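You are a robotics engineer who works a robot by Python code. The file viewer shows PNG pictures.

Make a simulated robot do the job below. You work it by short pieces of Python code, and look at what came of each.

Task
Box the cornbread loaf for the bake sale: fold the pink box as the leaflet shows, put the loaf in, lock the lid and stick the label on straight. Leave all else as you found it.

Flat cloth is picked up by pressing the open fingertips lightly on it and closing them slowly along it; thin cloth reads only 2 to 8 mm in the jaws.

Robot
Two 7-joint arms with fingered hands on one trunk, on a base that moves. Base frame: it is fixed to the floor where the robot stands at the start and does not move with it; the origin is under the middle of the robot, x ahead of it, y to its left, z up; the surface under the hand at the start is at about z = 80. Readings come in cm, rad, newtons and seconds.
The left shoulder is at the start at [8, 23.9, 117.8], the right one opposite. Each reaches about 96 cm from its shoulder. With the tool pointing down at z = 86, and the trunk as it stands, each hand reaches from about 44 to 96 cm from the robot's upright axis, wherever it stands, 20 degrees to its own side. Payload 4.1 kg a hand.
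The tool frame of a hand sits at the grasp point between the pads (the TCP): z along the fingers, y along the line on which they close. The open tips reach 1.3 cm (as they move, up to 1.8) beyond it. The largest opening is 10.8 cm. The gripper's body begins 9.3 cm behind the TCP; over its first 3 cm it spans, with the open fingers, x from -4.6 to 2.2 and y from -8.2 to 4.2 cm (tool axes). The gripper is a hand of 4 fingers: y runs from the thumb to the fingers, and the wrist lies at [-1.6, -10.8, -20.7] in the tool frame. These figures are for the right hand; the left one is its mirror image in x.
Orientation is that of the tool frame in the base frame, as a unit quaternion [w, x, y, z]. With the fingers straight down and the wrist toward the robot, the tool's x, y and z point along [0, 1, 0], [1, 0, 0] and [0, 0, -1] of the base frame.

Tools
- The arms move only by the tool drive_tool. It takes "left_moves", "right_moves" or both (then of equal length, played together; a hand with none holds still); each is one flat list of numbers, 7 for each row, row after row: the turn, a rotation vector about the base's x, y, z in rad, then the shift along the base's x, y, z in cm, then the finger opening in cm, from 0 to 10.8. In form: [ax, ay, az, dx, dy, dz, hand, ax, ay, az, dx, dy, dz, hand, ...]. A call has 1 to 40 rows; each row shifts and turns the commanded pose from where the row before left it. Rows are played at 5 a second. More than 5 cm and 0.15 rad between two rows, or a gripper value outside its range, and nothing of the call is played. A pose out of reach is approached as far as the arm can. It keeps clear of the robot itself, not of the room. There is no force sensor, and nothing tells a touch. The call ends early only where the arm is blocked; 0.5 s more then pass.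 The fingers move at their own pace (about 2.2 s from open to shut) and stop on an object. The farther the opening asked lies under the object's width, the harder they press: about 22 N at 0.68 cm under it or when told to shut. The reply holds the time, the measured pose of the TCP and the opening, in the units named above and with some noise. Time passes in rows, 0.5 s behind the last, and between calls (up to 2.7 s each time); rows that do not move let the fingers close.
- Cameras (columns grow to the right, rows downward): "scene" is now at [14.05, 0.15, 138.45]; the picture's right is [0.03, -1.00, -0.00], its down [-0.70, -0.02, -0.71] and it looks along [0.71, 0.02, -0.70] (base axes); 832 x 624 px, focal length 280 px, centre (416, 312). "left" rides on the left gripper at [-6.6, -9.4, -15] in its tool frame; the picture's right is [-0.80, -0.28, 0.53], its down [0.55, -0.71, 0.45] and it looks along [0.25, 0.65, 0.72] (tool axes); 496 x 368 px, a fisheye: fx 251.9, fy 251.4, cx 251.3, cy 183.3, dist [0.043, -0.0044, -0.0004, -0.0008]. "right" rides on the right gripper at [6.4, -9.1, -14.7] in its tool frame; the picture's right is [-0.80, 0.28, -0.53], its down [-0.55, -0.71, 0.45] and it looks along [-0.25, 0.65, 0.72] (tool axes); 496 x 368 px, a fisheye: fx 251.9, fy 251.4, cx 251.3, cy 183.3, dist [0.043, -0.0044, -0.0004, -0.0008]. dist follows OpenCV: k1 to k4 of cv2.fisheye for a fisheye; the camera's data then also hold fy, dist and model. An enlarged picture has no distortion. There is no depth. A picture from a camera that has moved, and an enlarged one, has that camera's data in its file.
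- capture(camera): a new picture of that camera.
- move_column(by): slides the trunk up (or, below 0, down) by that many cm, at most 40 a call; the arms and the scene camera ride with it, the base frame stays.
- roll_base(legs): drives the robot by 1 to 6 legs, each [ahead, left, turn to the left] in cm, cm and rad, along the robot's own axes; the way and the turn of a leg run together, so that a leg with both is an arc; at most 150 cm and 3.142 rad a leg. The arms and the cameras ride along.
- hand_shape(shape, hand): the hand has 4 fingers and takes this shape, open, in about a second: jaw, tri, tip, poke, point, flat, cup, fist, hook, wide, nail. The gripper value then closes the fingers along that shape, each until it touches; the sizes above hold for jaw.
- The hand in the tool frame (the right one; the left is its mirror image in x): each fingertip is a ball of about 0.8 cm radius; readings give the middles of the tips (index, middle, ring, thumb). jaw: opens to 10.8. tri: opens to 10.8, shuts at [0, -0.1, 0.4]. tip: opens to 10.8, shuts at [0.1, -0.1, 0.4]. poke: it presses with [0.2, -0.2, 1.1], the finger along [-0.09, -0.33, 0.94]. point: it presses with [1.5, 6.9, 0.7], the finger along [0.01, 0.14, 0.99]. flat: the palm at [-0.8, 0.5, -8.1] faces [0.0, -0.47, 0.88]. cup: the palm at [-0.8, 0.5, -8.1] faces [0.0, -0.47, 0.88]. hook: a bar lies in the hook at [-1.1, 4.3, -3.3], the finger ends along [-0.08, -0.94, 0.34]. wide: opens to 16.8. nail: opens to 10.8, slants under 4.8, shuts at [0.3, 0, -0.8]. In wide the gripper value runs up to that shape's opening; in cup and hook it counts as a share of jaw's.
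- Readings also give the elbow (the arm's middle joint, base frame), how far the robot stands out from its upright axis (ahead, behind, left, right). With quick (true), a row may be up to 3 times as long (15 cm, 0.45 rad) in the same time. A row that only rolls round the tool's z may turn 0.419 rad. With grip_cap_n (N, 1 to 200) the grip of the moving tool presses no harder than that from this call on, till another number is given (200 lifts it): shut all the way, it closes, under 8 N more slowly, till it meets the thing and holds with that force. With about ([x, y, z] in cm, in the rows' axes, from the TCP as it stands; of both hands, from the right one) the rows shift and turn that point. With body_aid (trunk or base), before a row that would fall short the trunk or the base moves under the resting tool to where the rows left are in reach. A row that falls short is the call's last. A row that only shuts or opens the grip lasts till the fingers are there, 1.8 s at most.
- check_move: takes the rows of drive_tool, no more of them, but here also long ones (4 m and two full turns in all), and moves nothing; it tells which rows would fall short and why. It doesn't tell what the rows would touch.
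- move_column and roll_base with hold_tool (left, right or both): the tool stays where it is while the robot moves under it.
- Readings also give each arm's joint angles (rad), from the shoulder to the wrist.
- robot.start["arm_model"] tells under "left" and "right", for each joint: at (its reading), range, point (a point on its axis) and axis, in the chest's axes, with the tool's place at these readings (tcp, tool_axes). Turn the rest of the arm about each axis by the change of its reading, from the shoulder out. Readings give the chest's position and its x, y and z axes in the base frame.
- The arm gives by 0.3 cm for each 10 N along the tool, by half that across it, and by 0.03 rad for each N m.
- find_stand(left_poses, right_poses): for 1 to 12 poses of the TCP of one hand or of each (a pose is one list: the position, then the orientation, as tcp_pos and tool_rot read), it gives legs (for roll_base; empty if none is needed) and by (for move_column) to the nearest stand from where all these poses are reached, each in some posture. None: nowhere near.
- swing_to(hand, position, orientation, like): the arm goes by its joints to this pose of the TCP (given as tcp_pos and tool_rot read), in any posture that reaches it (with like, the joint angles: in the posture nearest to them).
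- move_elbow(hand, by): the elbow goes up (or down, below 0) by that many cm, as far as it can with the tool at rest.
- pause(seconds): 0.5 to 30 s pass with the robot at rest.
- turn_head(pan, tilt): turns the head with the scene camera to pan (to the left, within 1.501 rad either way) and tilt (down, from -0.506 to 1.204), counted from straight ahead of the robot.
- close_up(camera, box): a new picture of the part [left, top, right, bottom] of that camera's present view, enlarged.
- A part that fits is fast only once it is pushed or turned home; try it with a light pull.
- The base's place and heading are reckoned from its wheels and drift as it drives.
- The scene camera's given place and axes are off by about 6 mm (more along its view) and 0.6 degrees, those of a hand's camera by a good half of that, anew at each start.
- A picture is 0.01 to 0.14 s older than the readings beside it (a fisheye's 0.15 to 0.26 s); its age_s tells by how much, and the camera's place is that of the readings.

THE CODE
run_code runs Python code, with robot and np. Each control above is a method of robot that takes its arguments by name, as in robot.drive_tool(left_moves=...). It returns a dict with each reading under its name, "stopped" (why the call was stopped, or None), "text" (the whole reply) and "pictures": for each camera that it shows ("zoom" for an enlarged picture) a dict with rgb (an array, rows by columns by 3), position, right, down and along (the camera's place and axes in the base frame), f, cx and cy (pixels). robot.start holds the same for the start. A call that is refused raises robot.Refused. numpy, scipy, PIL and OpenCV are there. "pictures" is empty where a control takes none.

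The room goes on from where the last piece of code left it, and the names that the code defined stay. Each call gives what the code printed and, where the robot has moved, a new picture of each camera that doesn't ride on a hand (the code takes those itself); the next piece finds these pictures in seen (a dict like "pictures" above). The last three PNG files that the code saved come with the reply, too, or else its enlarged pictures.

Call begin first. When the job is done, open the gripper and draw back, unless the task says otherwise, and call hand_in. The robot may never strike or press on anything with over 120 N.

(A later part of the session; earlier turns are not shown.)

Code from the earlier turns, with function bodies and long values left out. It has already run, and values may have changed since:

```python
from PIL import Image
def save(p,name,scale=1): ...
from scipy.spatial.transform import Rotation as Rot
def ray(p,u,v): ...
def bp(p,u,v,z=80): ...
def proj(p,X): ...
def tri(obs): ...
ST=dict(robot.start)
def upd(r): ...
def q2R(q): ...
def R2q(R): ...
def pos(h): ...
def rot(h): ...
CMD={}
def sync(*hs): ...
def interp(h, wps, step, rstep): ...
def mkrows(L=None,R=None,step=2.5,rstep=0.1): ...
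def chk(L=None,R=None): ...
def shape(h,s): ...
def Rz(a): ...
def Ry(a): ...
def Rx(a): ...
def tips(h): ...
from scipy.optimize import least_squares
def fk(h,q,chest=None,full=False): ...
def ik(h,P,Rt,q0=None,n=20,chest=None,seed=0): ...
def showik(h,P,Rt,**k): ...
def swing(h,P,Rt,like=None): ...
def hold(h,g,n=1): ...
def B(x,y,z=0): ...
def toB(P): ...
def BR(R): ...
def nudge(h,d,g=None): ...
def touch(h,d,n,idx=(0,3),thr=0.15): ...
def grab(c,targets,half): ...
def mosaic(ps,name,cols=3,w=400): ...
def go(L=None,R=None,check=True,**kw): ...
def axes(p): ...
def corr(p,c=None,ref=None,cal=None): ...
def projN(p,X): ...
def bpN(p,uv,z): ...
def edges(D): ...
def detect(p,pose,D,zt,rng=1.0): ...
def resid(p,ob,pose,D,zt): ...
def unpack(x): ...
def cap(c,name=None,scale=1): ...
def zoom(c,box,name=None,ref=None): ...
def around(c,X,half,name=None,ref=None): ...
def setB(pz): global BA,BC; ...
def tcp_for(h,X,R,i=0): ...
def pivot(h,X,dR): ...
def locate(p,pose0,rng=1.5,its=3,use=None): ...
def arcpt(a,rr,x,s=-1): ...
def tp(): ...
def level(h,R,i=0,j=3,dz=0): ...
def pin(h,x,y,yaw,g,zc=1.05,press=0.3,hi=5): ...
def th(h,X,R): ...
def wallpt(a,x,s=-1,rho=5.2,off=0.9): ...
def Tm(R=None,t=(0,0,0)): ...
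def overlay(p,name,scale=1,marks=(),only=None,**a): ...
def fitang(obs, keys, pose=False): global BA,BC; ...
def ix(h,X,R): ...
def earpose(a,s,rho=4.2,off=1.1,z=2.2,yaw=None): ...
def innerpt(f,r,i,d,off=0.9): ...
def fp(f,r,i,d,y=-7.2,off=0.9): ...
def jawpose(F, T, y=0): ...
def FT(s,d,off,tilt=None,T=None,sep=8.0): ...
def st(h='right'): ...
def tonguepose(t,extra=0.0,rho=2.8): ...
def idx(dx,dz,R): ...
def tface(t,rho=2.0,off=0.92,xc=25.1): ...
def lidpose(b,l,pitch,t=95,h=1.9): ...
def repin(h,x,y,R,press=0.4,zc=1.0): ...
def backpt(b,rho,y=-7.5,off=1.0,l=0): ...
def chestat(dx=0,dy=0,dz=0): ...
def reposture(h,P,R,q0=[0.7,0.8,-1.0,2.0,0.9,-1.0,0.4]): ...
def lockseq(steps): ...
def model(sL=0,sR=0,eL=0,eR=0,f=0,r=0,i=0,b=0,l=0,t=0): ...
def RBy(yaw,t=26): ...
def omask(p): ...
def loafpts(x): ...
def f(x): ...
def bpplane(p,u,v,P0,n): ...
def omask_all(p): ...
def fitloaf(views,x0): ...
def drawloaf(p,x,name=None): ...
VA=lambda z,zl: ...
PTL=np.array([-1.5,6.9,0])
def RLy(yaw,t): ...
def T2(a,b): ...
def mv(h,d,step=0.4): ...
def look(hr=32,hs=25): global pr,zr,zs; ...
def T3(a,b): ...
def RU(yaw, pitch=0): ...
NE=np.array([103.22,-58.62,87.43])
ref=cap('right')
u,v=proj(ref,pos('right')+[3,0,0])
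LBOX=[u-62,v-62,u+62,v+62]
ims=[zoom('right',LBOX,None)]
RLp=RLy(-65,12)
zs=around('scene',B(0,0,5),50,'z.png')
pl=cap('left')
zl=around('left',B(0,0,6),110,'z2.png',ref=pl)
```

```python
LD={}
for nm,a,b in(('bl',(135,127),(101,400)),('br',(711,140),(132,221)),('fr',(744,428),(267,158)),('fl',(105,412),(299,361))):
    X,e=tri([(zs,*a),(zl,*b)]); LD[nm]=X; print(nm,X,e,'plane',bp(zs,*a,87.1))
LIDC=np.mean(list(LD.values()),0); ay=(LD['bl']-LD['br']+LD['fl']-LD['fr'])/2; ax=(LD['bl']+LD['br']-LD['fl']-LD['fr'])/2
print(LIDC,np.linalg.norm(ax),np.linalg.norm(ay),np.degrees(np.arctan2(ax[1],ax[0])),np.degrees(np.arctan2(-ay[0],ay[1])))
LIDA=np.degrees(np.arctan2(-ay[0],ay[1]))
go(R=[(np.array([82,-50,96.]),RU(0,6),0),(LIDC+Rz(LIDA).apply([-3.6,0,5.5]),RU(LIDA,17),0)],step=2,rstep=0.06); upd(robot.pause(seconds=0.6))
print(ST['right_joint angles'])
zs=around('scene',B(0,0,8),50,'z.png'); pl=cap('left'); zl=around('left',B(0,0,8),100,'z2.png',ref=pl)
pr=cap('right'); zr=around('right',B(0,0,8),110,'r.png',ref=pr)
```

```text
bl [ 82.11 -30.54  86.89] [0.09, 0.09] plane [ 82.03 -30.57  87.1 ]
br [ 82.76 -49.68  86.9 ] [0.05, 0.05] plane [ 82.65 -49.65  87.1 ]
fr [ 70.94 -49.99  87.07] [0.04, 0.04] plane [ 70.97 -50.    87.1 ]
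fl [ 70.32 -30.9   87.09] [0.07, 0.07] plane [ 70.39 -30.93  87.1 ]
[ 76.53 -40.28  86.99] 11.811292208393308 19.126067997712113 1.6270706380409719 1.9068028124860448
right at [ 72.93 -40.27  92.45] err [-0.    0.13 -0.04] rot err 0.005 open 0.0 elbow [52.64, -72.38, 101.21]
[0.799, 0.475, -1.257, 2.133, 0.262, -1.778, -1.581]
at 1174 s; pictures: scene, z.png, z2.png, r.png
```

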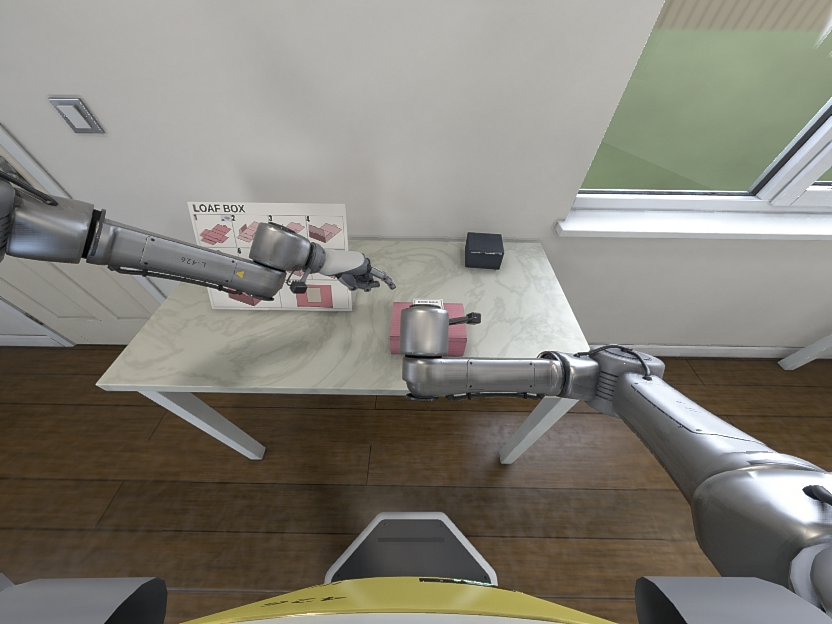

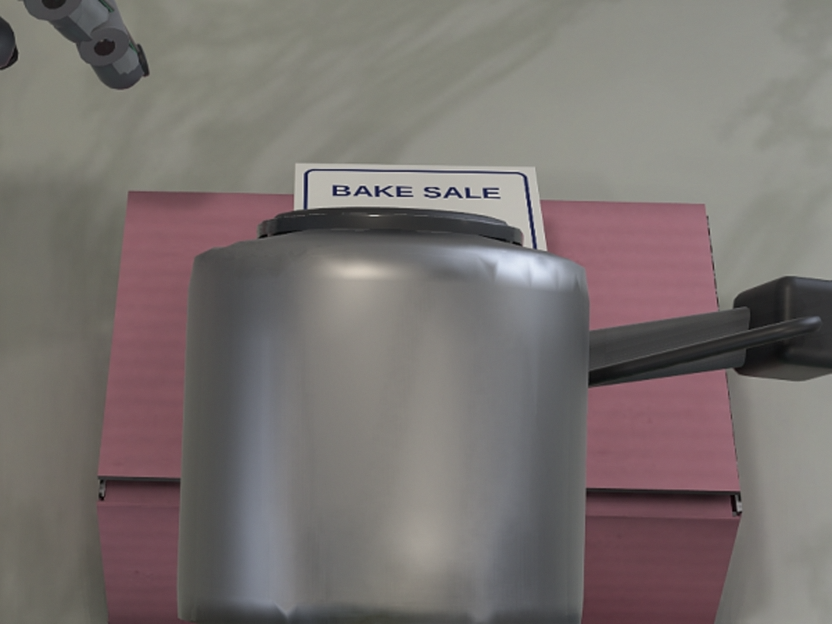

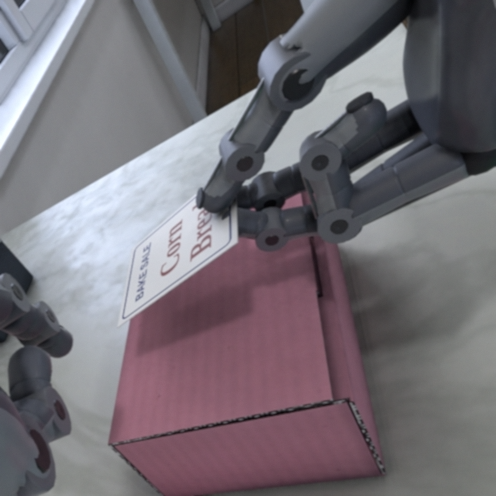

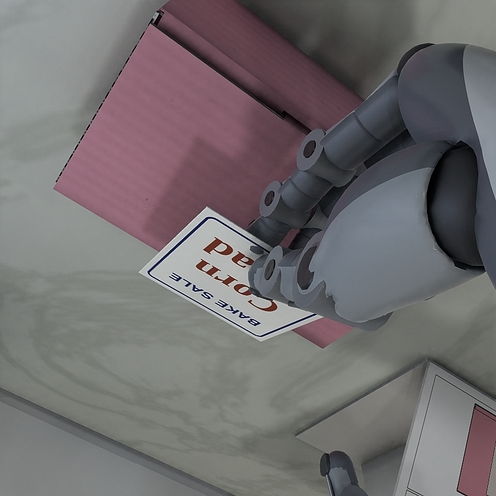

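```python
LW,LDp=7.6,8.43
LP={'farL':(LDp/2,LW/2,0),'farR':(LDp/2,-LW/2,0),'nearL':(-LDp/2,LW/2,0),'nearR':(-LDp/2,-LW/2,0)}
DP={'bl':(5.9,9.56,0),'br':(5.9,-9.56,0),'fl':(-5.9,9.56,0),'fr':(-5.9,-9.56,0)}
def fit6(obs,PTS,x0):
    def f(x):
        Rr=Rot.from_euler('xyz',x[3:],degrees=True)
        return np.concatenate([(projN(p,Rr.apply(PTS[n])+x[:3])[0]-[u,v])/p['f']*np.linalg.norm(np.array(p['position'])-x[:3]) for p,n,u,v in obs])
    s=least_squares(f,x0); print(s.x.round(2),'res cm',np.abs(s.fun).max().round(2)); return s.x
xlab=fit6([(zs,'farL',295,163),(zs,'farR',536,167),(zl,'farL',117,326),(zl,'farR',135,247),(zl,'nearL',238,241),(zr,'farL',260,341),(zr,'farR',138,272),(zr,'nearR',207,207)],LP,[76,-40,91,0,17,2])
xlid=fit6([(zs,'bl',128,190),(zs,'br',705,204),(zs,'fr',738,491),(zs,'fl',98,476),(zl,'bl',108,444),(zl,'fl',333,401),(zr,'br',53,188),(zr,'fr',149,25),(zr,'bl',323,348)],DP,[76,-40,87,0,0,2])
Rt=rot('right'); P0=pos('right'); nx=Rt.apply([1,0,0])
for nm,p,(u,v),xx in(('ixDIP',zr,(270,198),1.7),('ixPIP',zr,(310,149),1.8),('midDIP',zl,(270,239),-1.7),('midPIP',zl,(338,226),-1.8),('ringPIP',zl,(338,226),-3.5)):
    X=bpplane(p,u,v,P0+xx*nx,nx); print(nm,Rt.inv().apply(X-P0).round(2),X.round(2))
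print(tips('right').round(2),P0)
```

```text
[ 76.67 -40.23  91.48  -0.71  16.25   2.44] res cm 0.32
[ 76.58 -40.3   87.04  -0.94   0.5    1.78] res cm 0.19
ixDIP [1.7  1.97 0.06] [ 72.47 -41.97  90.56]
ixPIP [ 1.8   3.16 -2.52] [ 69.67 -42.17  90.17]
midDIP [-1.7   2.17 -0.66] [ 71.6  -38.6   90.58]
midPIP [-1.8   3.64 -3.24] [ 68.71 -38.6   89.92]
ringPIP [-3.5   2.47 -3.7 ] [ 68.54 -36.9   91.17]
[[ 73.17 -41.28  91.9 ]
 [ 73.05 -39.34  91.95]
 [ 66.63 -37.79  94.93]
 [ 73.53 -40.3   93.09]] [ 72.92 -40.25  92.47]
at 1174 s; pictures: none, as the robot has not moved
```

```python
Rl=Rot.from_euler('xyz',xlab[3:],degrees=True); RinT=Rt.inv()*Rl; FEinT=Rt.inv().apply(xlab[:3]+Rl.apply([LDp/2,0,0])-P0); print(FEinT)
LIDC=xlid[:3].copy(); LIDA=1.85
def Ld(x,y,z): return LIDC+Rz(LIDA).apply([x,y,z])
def labpose(x,y,z,pitch=25,yaw=0,roll=-0.7):
    Rl=Rot.from_euler('xyz',[roll,pitch,LIDA+yaw],degrees=True); R_=Rl*RinT.inv()
    return (Ld(x,y,z)-R_.apply(FEinT),R_,0)
go(R=[labpose(4.35,0,2.5),labpose(4.35,0,0.7)],step=0.7,rstep=0.05); upd(robot.pause(seconds=0.6))
def lookL():
    global zs,zl,zr,pl,pr
    zs=around('scene',Ld(1,0,0),48,'z.png'); pl=cap('left'); zl=around('left',Ld(0,1,0),90,None,ref=pl)
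    pr=cap('right'); zr=around('right',Ld(1,-1,0),100,None,ref=pr)
    for p,n in((zl,'z2.png'),(zr,'r.png')): Image.fromarray(p['rgb']).resize((992,992),Image.LANCZOS).save(n)
lookL(); print(tips('right').round(2))
```

```text
[ 0.08 -0.17  8.09]
right at [ 73.37 -40.33  90.99] err [-0.18 -0.06 -0.08] rot err 0.005 open 0.0 elbow [53.26, -71.91, 101.7]
[[ 73.53 -41.37  90.4 ]
 [ 73.43 -39.43  90.46]
 [ 67.54 -37.81  94.35]
 [ 74.06 -40.38  91.52]]
at 1177 s; pictures: scene, z.png, z2.png, r.png
```

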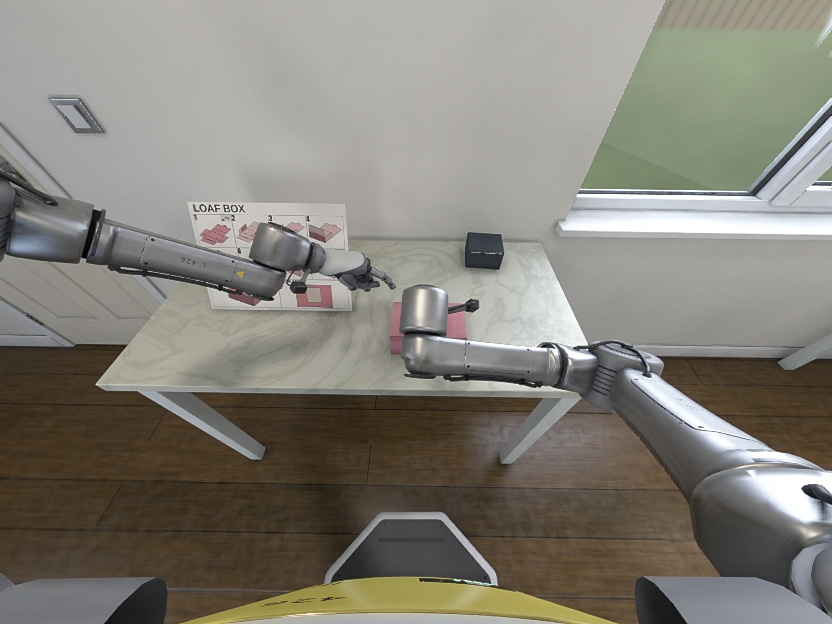

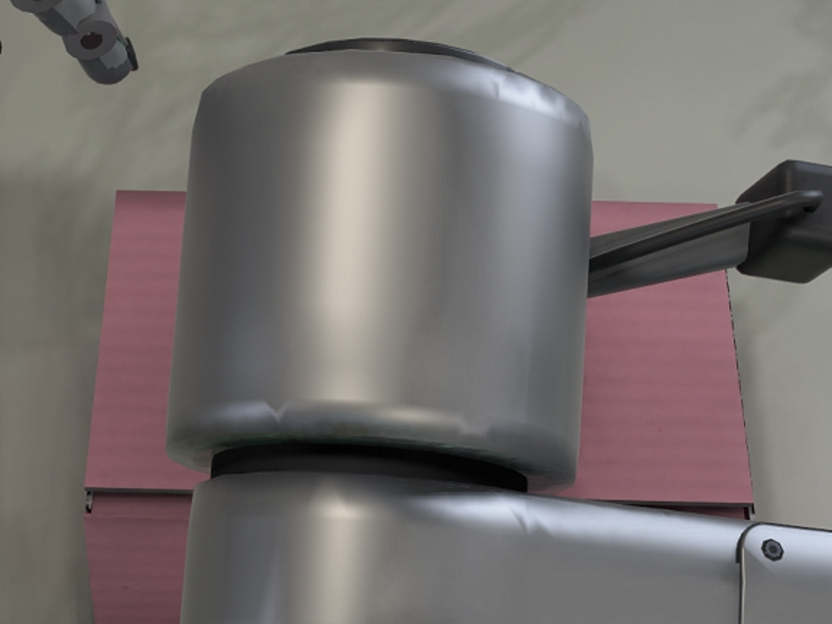

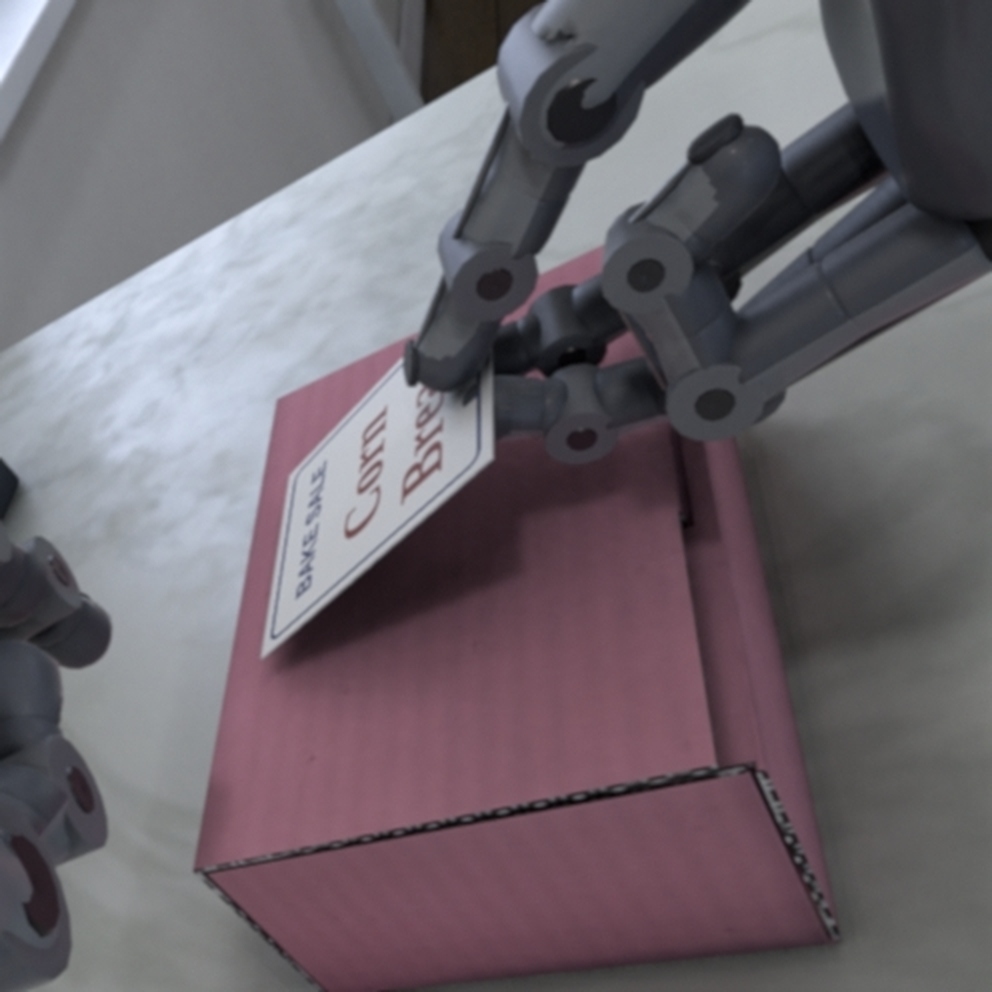

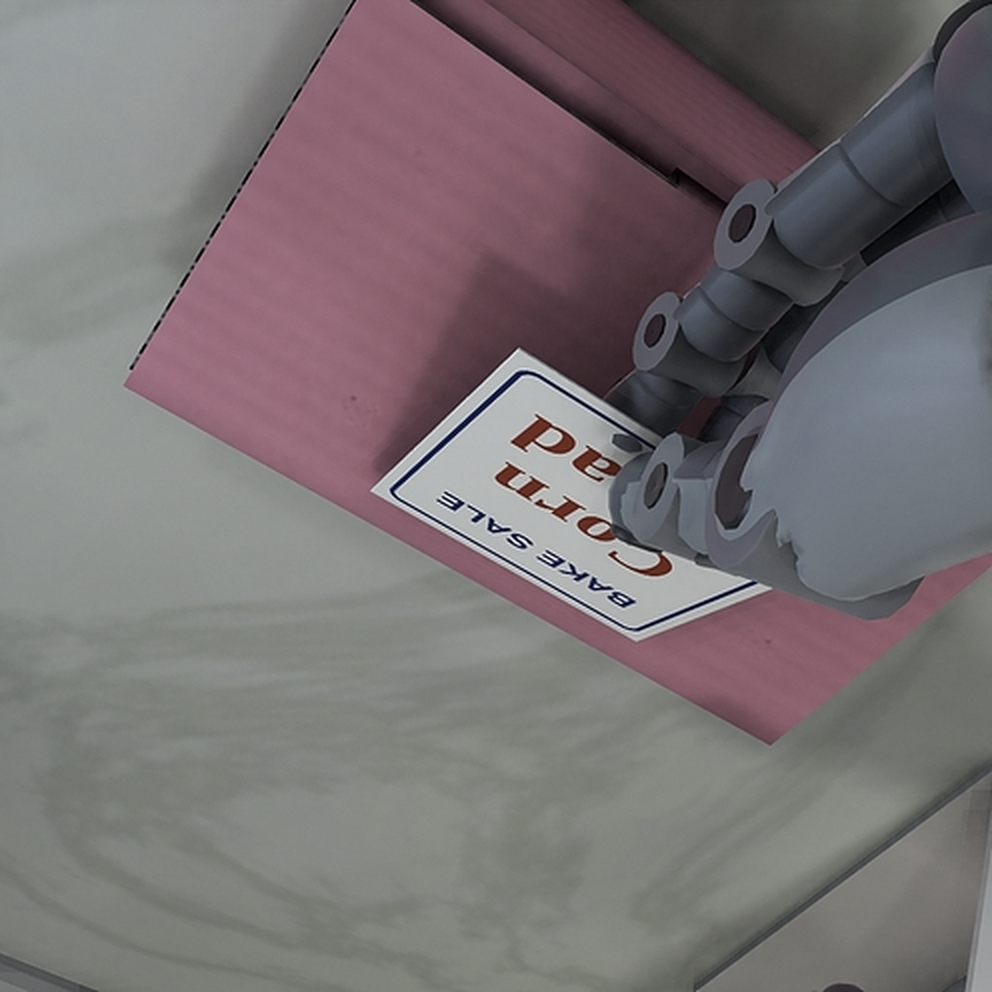

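```python
hf=lambda q:((q[0]+.5)/2-.5,(q[1]+.5)/2-.5)
def rel(Lp,Rp_):
    X={k:tri([(zl,*hf(Lp[k])),(zr,*hf(Rp_[k]))]) for k in Lp}
    for k in X: print(k,X[k])
    o=(X['bl'][0]+X['br'][0])/2; ey=X['bl'][0]-X['br'][0]; print('lid w',np.linalg.norm(ey)); ey/=np.linalg.norm(ey); ex=np.cross(ey,[0,0,1]); ex/=np.linalg.norm(ex); ez=np.cross(ex,ey)
    Q={k:np.array([ex,ey,ez])@(X[k][0]-o) for k in('farL','farR')}; d=Q['farL']-Q['farR']
    print(Q,'mid',(Q['farL']+Q['farR'])/2,'yaw %.2f roll %.2f'%(np.degrees(np.arctan2(-d[0],d[1])),np.degrees(np.arctan2(d[2],d[1])))); return X
X=rel(dict(farL=(262,659),farR=(290,474),bl=(196,868),br=(277,400)),dict(farL=(637,641),farR=(370,490),bl=(773,745),br=(124,385)))
```

```text
farL (array([ 80.58, -36.24,  87.69]), [0.01, 0.01])
farR (array([ 80.87, -43.8 ,  87.66]), [0.01, 0.01])
bl (array([ 81.99, -30.55,  86.87]), [0.02, 0.02])
br (array([ 82.74, -49.59,  86.79]), [0.01, 0.01])
lid w 19.061085339001963
{'farL': array([-1.63,  3.9 ,  0.84]), 'farR': array([-1.64, -3.67,  0.85])} mid [-1.64  0.12  0.85] yaw -0.10 roll -0.05
at 1177 s; pictures: none, as the robot has not moved
```

```python
go(L=[ix('left',Ld(3.7,3,5.5),RLp),ix('left',Ld(3.65,0.1,3.2),RLp)],step=1.5)
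go(R=[(CMD['right'][0]+Rz(LIDA).apply([0.03,-0.08,-0.45]),None,0)],step=0.25); upd(robot.pause(seconds=0.6))
lookL(); print(tips('left')[0],tips('right').round(2))
```

```text
left at [ 78.33 -33.52  88.91] err [-0.16  0.08  0.1 ] rot err 0.003 open 10.38 elbow [54.92, 4.35, 123.73]
right at [ 73.45 -40.44  90.69] err [-0.13 -0.1   0.07] rot err 0.006 open 0.0 elbow [53.15, -71.94, 101.42]
[ 80.07 -39.97  90.39] [[ 73.61 -41.47  90.11]
 [ 73.51 -39.53  90.17]
 [ 67.62 -37.91  94.06]
 [ 74.1  -40.46  91.33]]
at 1180 s; pictures: scene, z.png, z2.png, r.png
```

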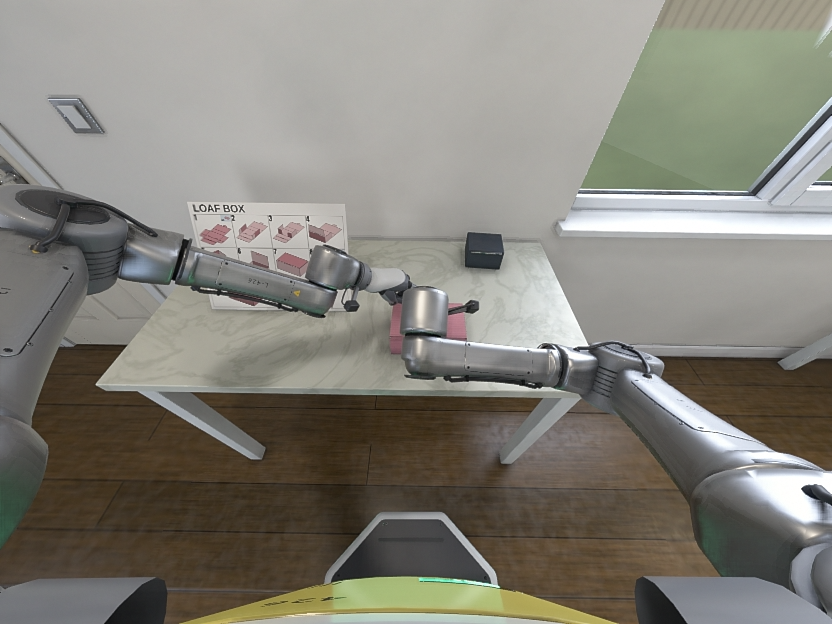

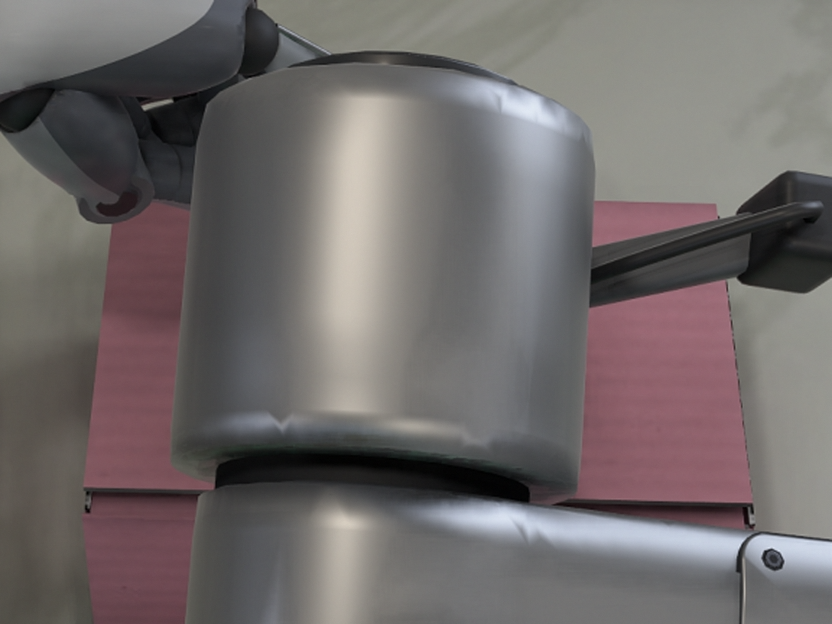

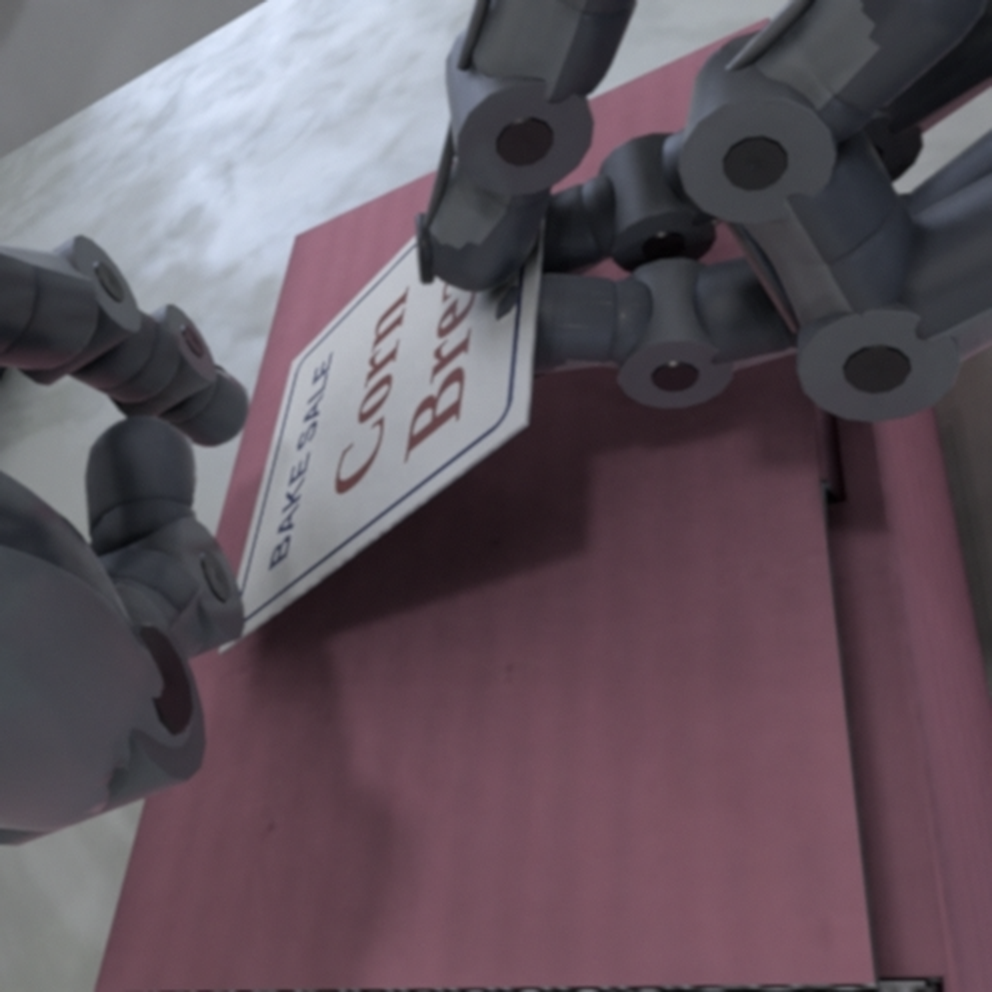

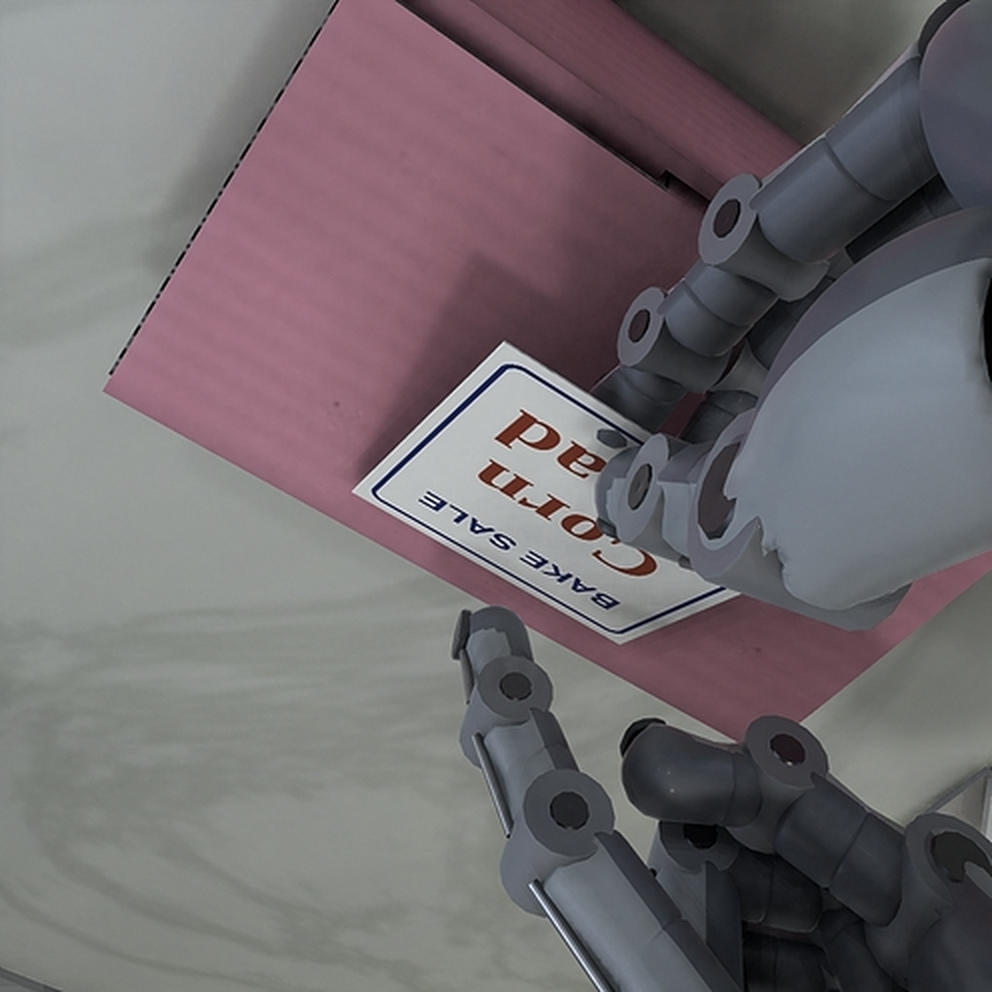

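```python
ims=[zoom('right',LBOX,None)]
for dz in(0.3,0.25):
    nudge('right',[0,0,-dz],0); upd(robot.pause(seconds=0.6)); print(pos('right'),pos('right')+rot('right').apply(FEinT)); ims.append(zoom('right',LBOX,None))
pl=cap('left'); ims.append(around('left',Ld(2,0,1),55,None,ref=pl))
mosaic(ims,'a.png',cols=2,w=600)
```

```text
[ 73.55 -40.43  90.32] [ 80.94 -40.31  87.02]
[ 73.43 -40.55  90.06] [ 80.82 -40.43  86.76]
at 1182 s; pictures: scene, a.png
```

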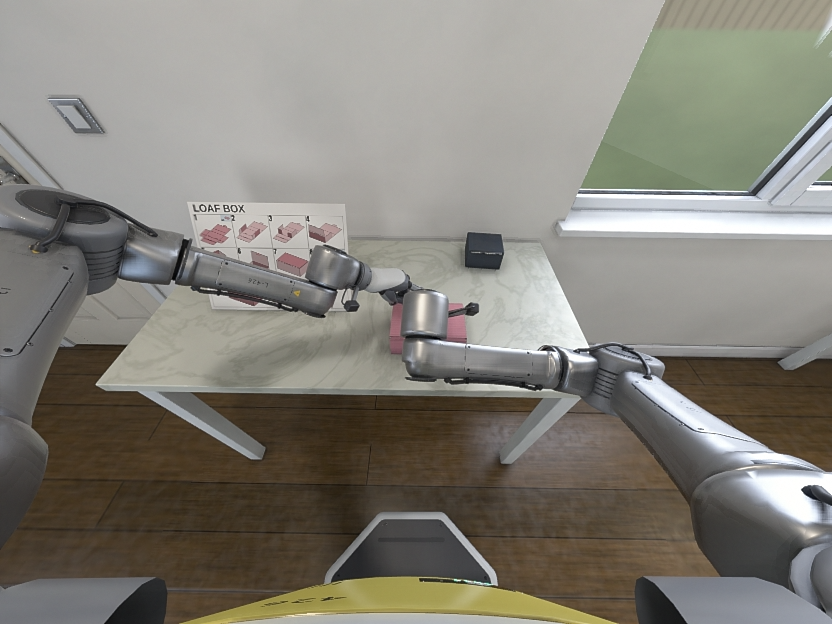

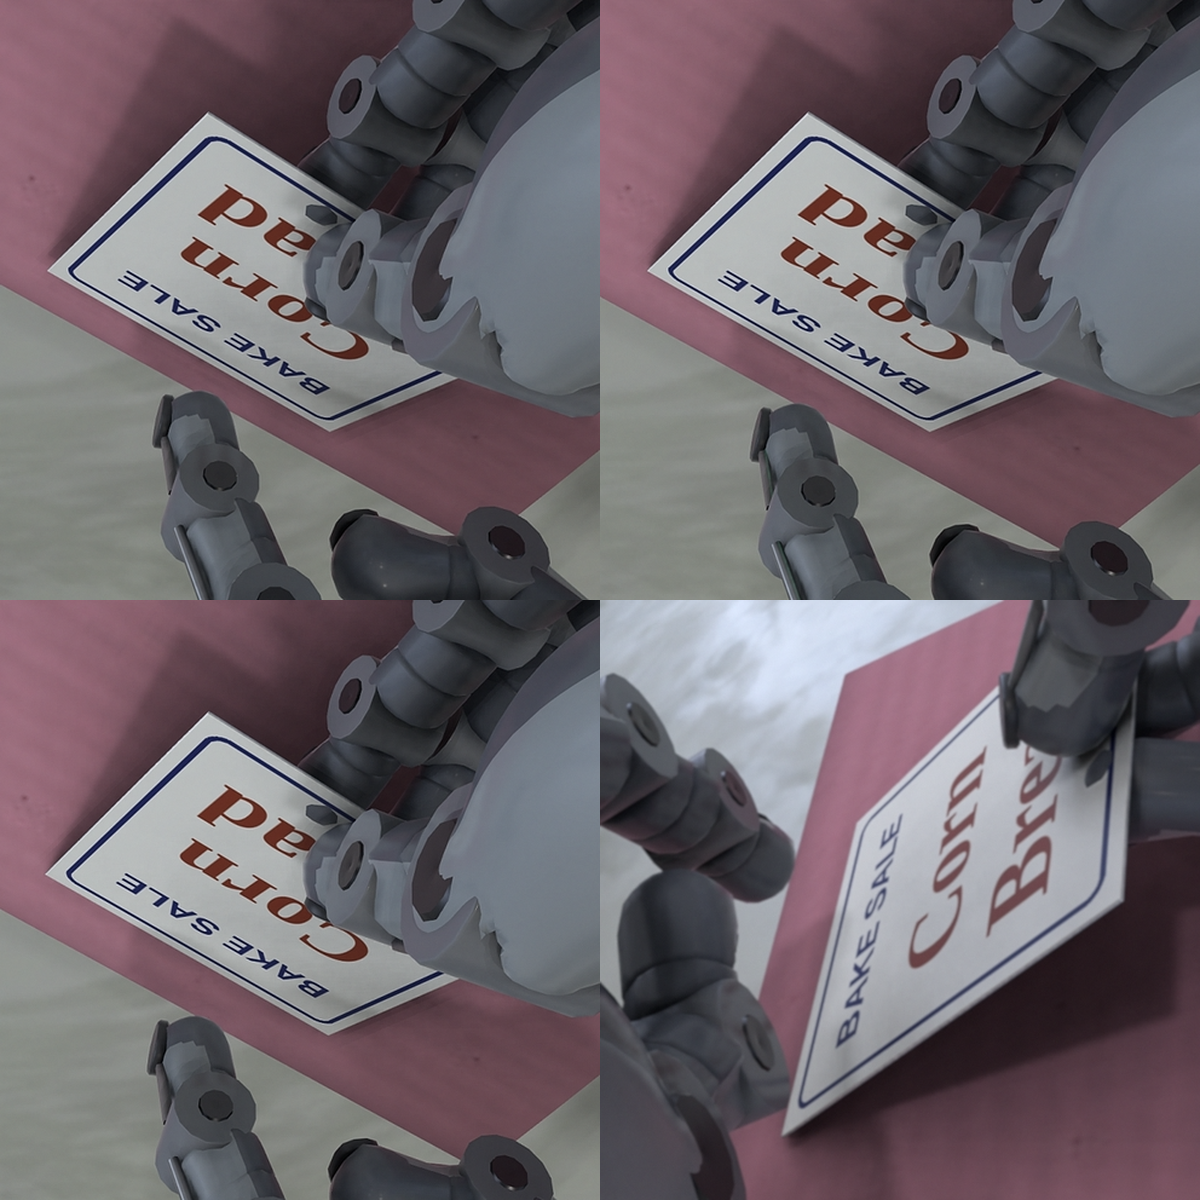

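```python
p=ims[2]; k=496/600
fR=bp(p,46*k,275*k,86.98); fL=bp(p,328*k,435*k,86.98); o=(X['bl'][0]+X['br'][0])/2; Rq_=Rz(2.25)
print(Rq_.inv().apply(fR-o),Rq_.inv().apply(fL-o))
FM=(fR+fL)/2; print(FM)
PIN=FM+Rz(LIDA).apply([-0.55,0,0])
go(L=[ix('left',PIN+[0,0,1.9],RLp)],step=0.6); e=tips('left')[0]-(PIN+[0,0,1.9]); print(e)
nudge('left',-e*[1,1,0]+[0,0,-0.3]); print(tips('left')[0])
for i in range(3):
    nudge('left',[0,0,-0.18]); print(tips('left')[0].round(2),(pos('left')-CMD['left'][0]).round(2))
upd(robot.pause(seconds=0.6))
pl=cap('left'); mosaic([zoom('right',LBOX,None),around('left',Ld(2,0,1),60,None,ref=pl)],'a.png',cols=2,w=650)
```

```text
[-1.38 -3.68  0.15] [-1.27  3.94  0.15]
[ 81.04 -39.99  86.98]
left at [ 78.63 -33.43  87.45] err [-0.12  0.1   0.  ] rot err 0.002 open 10.38 elbow [54.93, 4.24, 122.42]
[-0.11  0.1   0.01]
[ 80.51 -39.97  88.44]
[ 80.59 -40.09  88.55] [-0.03  0.02  0.14]
[ 80.57 -40.19  88.31] [-0.05 -0.08  0.08]
[ 80.65 -40.16  88.11] [ 0.03 -0.05  0.06]
at 1187 s; pictures: scene, a.png
```

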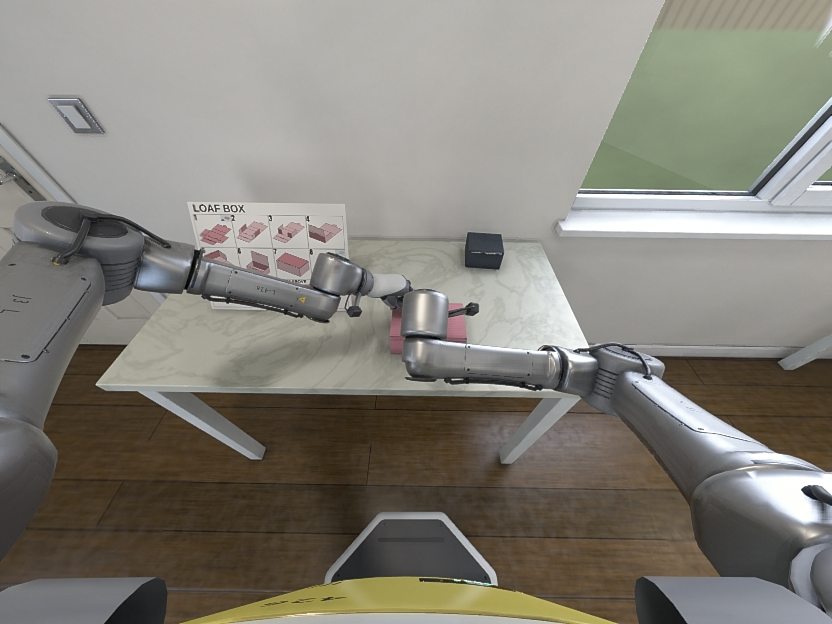

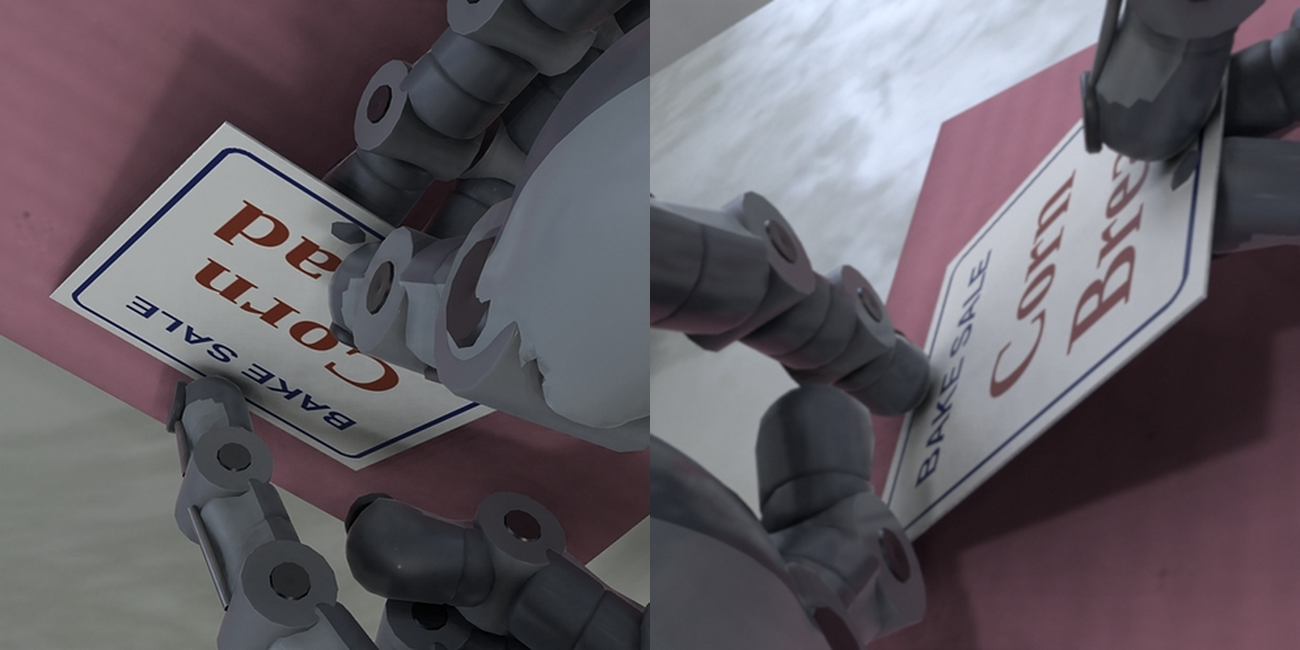

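```python
nudge('left',[-0.2,0,0.15]); print(tips('left')[0].round(2))
for i in range(3):
    nudge('left',[0,0,-0.13]); print(tips('left')[0].round(2),(pos('left')-CMD['left'][0]).round(2),ST['left_fingertips'][0])
upd(robot.pause(seconds=0.6))
pl=cap('left'); mosaic([zoom('right',LBOX,None),around('left',Ld(2,0,1),60,None,ref=pl)],'a.png',cols=2,w=650)
```

```text
[ 80.28 -40.    88.32]
[ 80.22 -40.09  88.14] [-0.2   0.02  0.07] [-1.49, 6.7, -0.04]
[ 80.3  -40.2   87.97] [-0.14  0.02  0.06] [-1.53, 6.8, 0.03]
[ 80.43 -40.2   87.85] [0.01 0.02 0.06] [-1.53, 6.8, 0.03]
at 1190 s; pictures: scene, a.png
```

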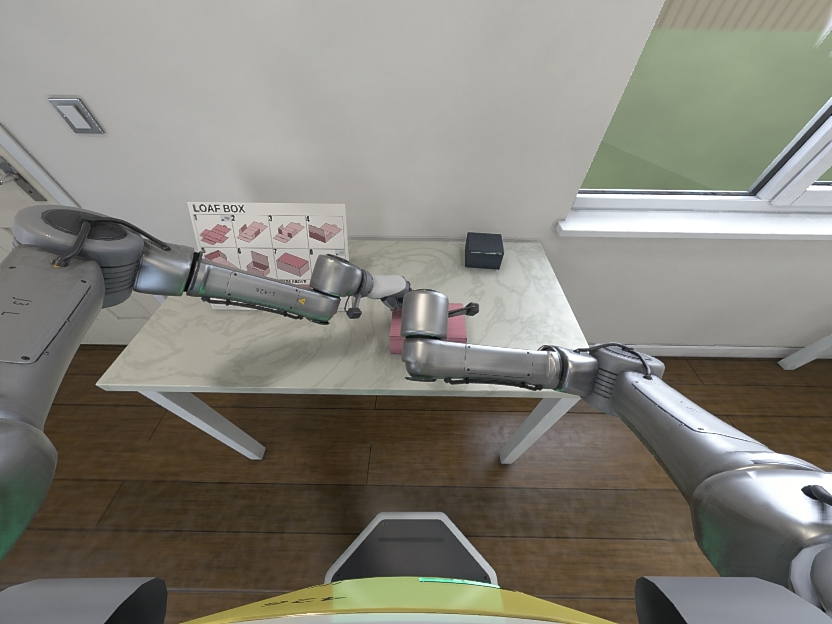

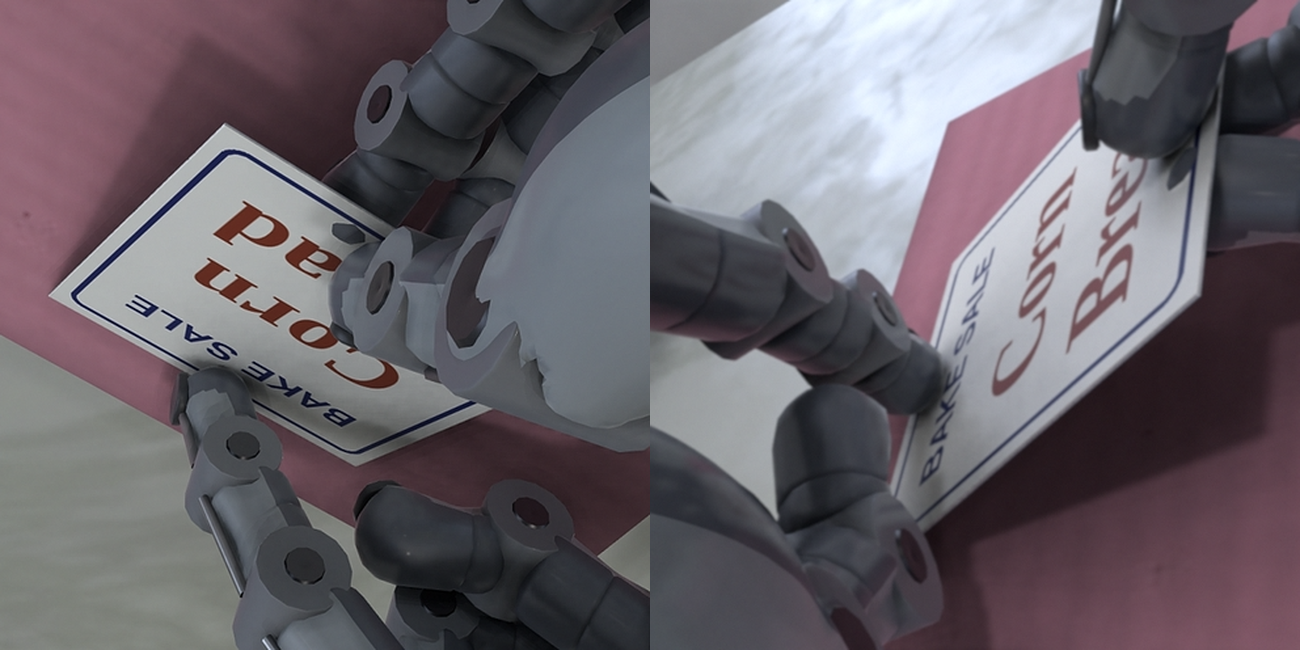

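```python
nudge('left',[0,0,-0.1])
up=-CMD['right'][1].apply([0,1,0])
go(R=[(CMD['right'][0]+up*0.45,None,0.9)],step=0.15,quiet=True); hold('right',0.9,2); upd(robot.pause(seconds=0.5)); print(ST['right_opening'],tips('right').round(2))
pl=cap('left'); ims=[zoom('right',LBOX,None),around('left',Ld(1,0,1),75,None,ref=pl)]
go(R=[(CMD['right'][0]+Rz(LIDA).apply([-1.0,0,0]),None,0.9)],step=0.25,quiet=True); upd(robot.pause(seconds=0.5))
pl=cap('left'); ims+=[zoom('right',LBOX,None),around('left',Ld(1,0,1),75,None,ref=pl)]
mosaic(ims,'a.png',cols=2,w=600); print(tips('left')[0].round(2),(pos('left')-CMD['left'][0]).round(2))
```

```text
0.75 [[ 73.6  -41.52  89.62]
 [ 73.46 -39.56  89.62]
 [ 67.8  -37.93  93.99]
 [ 74.4  -40.48  91.58]]
[ 80.43 -40.06  87.82] [0.03 0.05 0.11]
at 1194 s; pictures: scene, a.png
```

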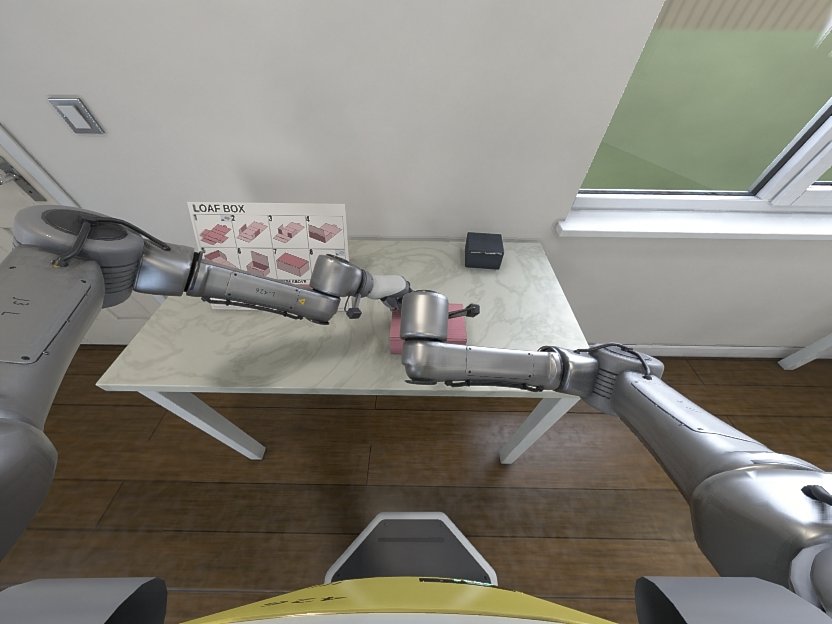

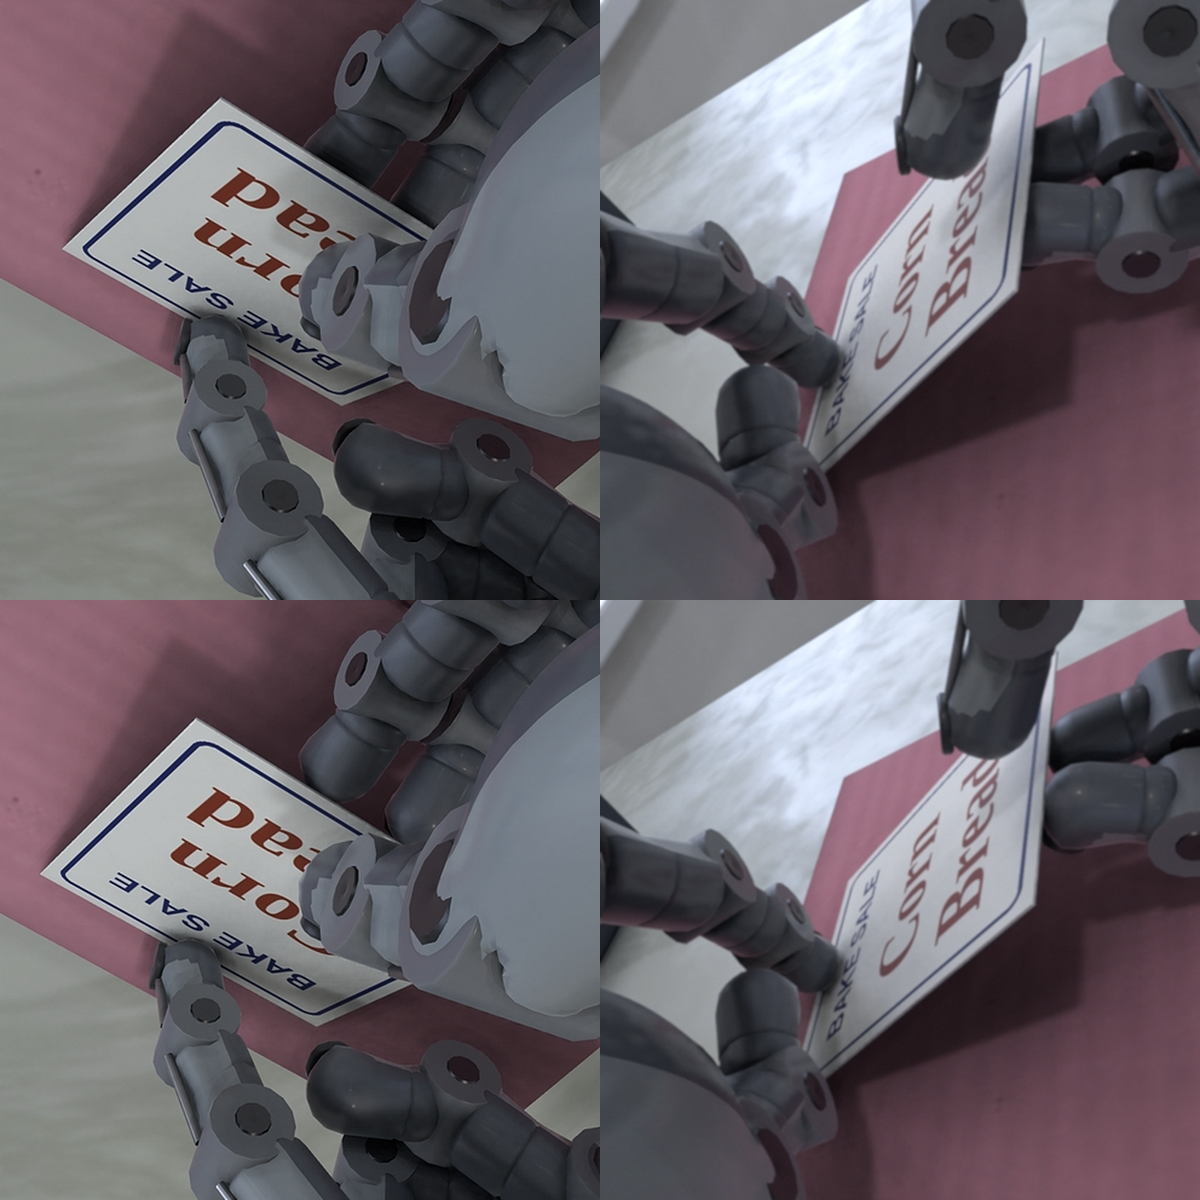

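```python
go(R=[(CMD['right'][0]+Rz(LIDA).apply([-1.2,0,0]),None,0.9)],step=0.2,quiet=True); upd(robot.pause(seconds=0.6))
pl=cap('left'); ims=[zoom('right',LBOX,None),around('left',Ld(1,0,1),75,None,ref=pl)]
go(R=[(CMD['right'][0]+Rz(LIDA).apply([-1.5,0,0.3]),None,0.9)],step=0.3,quiet=True); upd(robot.pause(seconds=0.6))
pl=cap('left'); pr=cap('right'); ims+=[around('right',Ld(1,0,0),75,None,ref=pr),around('left',Ld(1,0,1),75,None,ref=pl)]
mosaic(ims,'a.png',cols=2,w=600); print(tips('left')[0].round(2),(pos('left')-CMD['left'][0]).round(2))
```

```text
[ 80.47 -40.05  87.87] [0.03 0.07 0.24]
at 1198 s; pictures: scene, a.png
```

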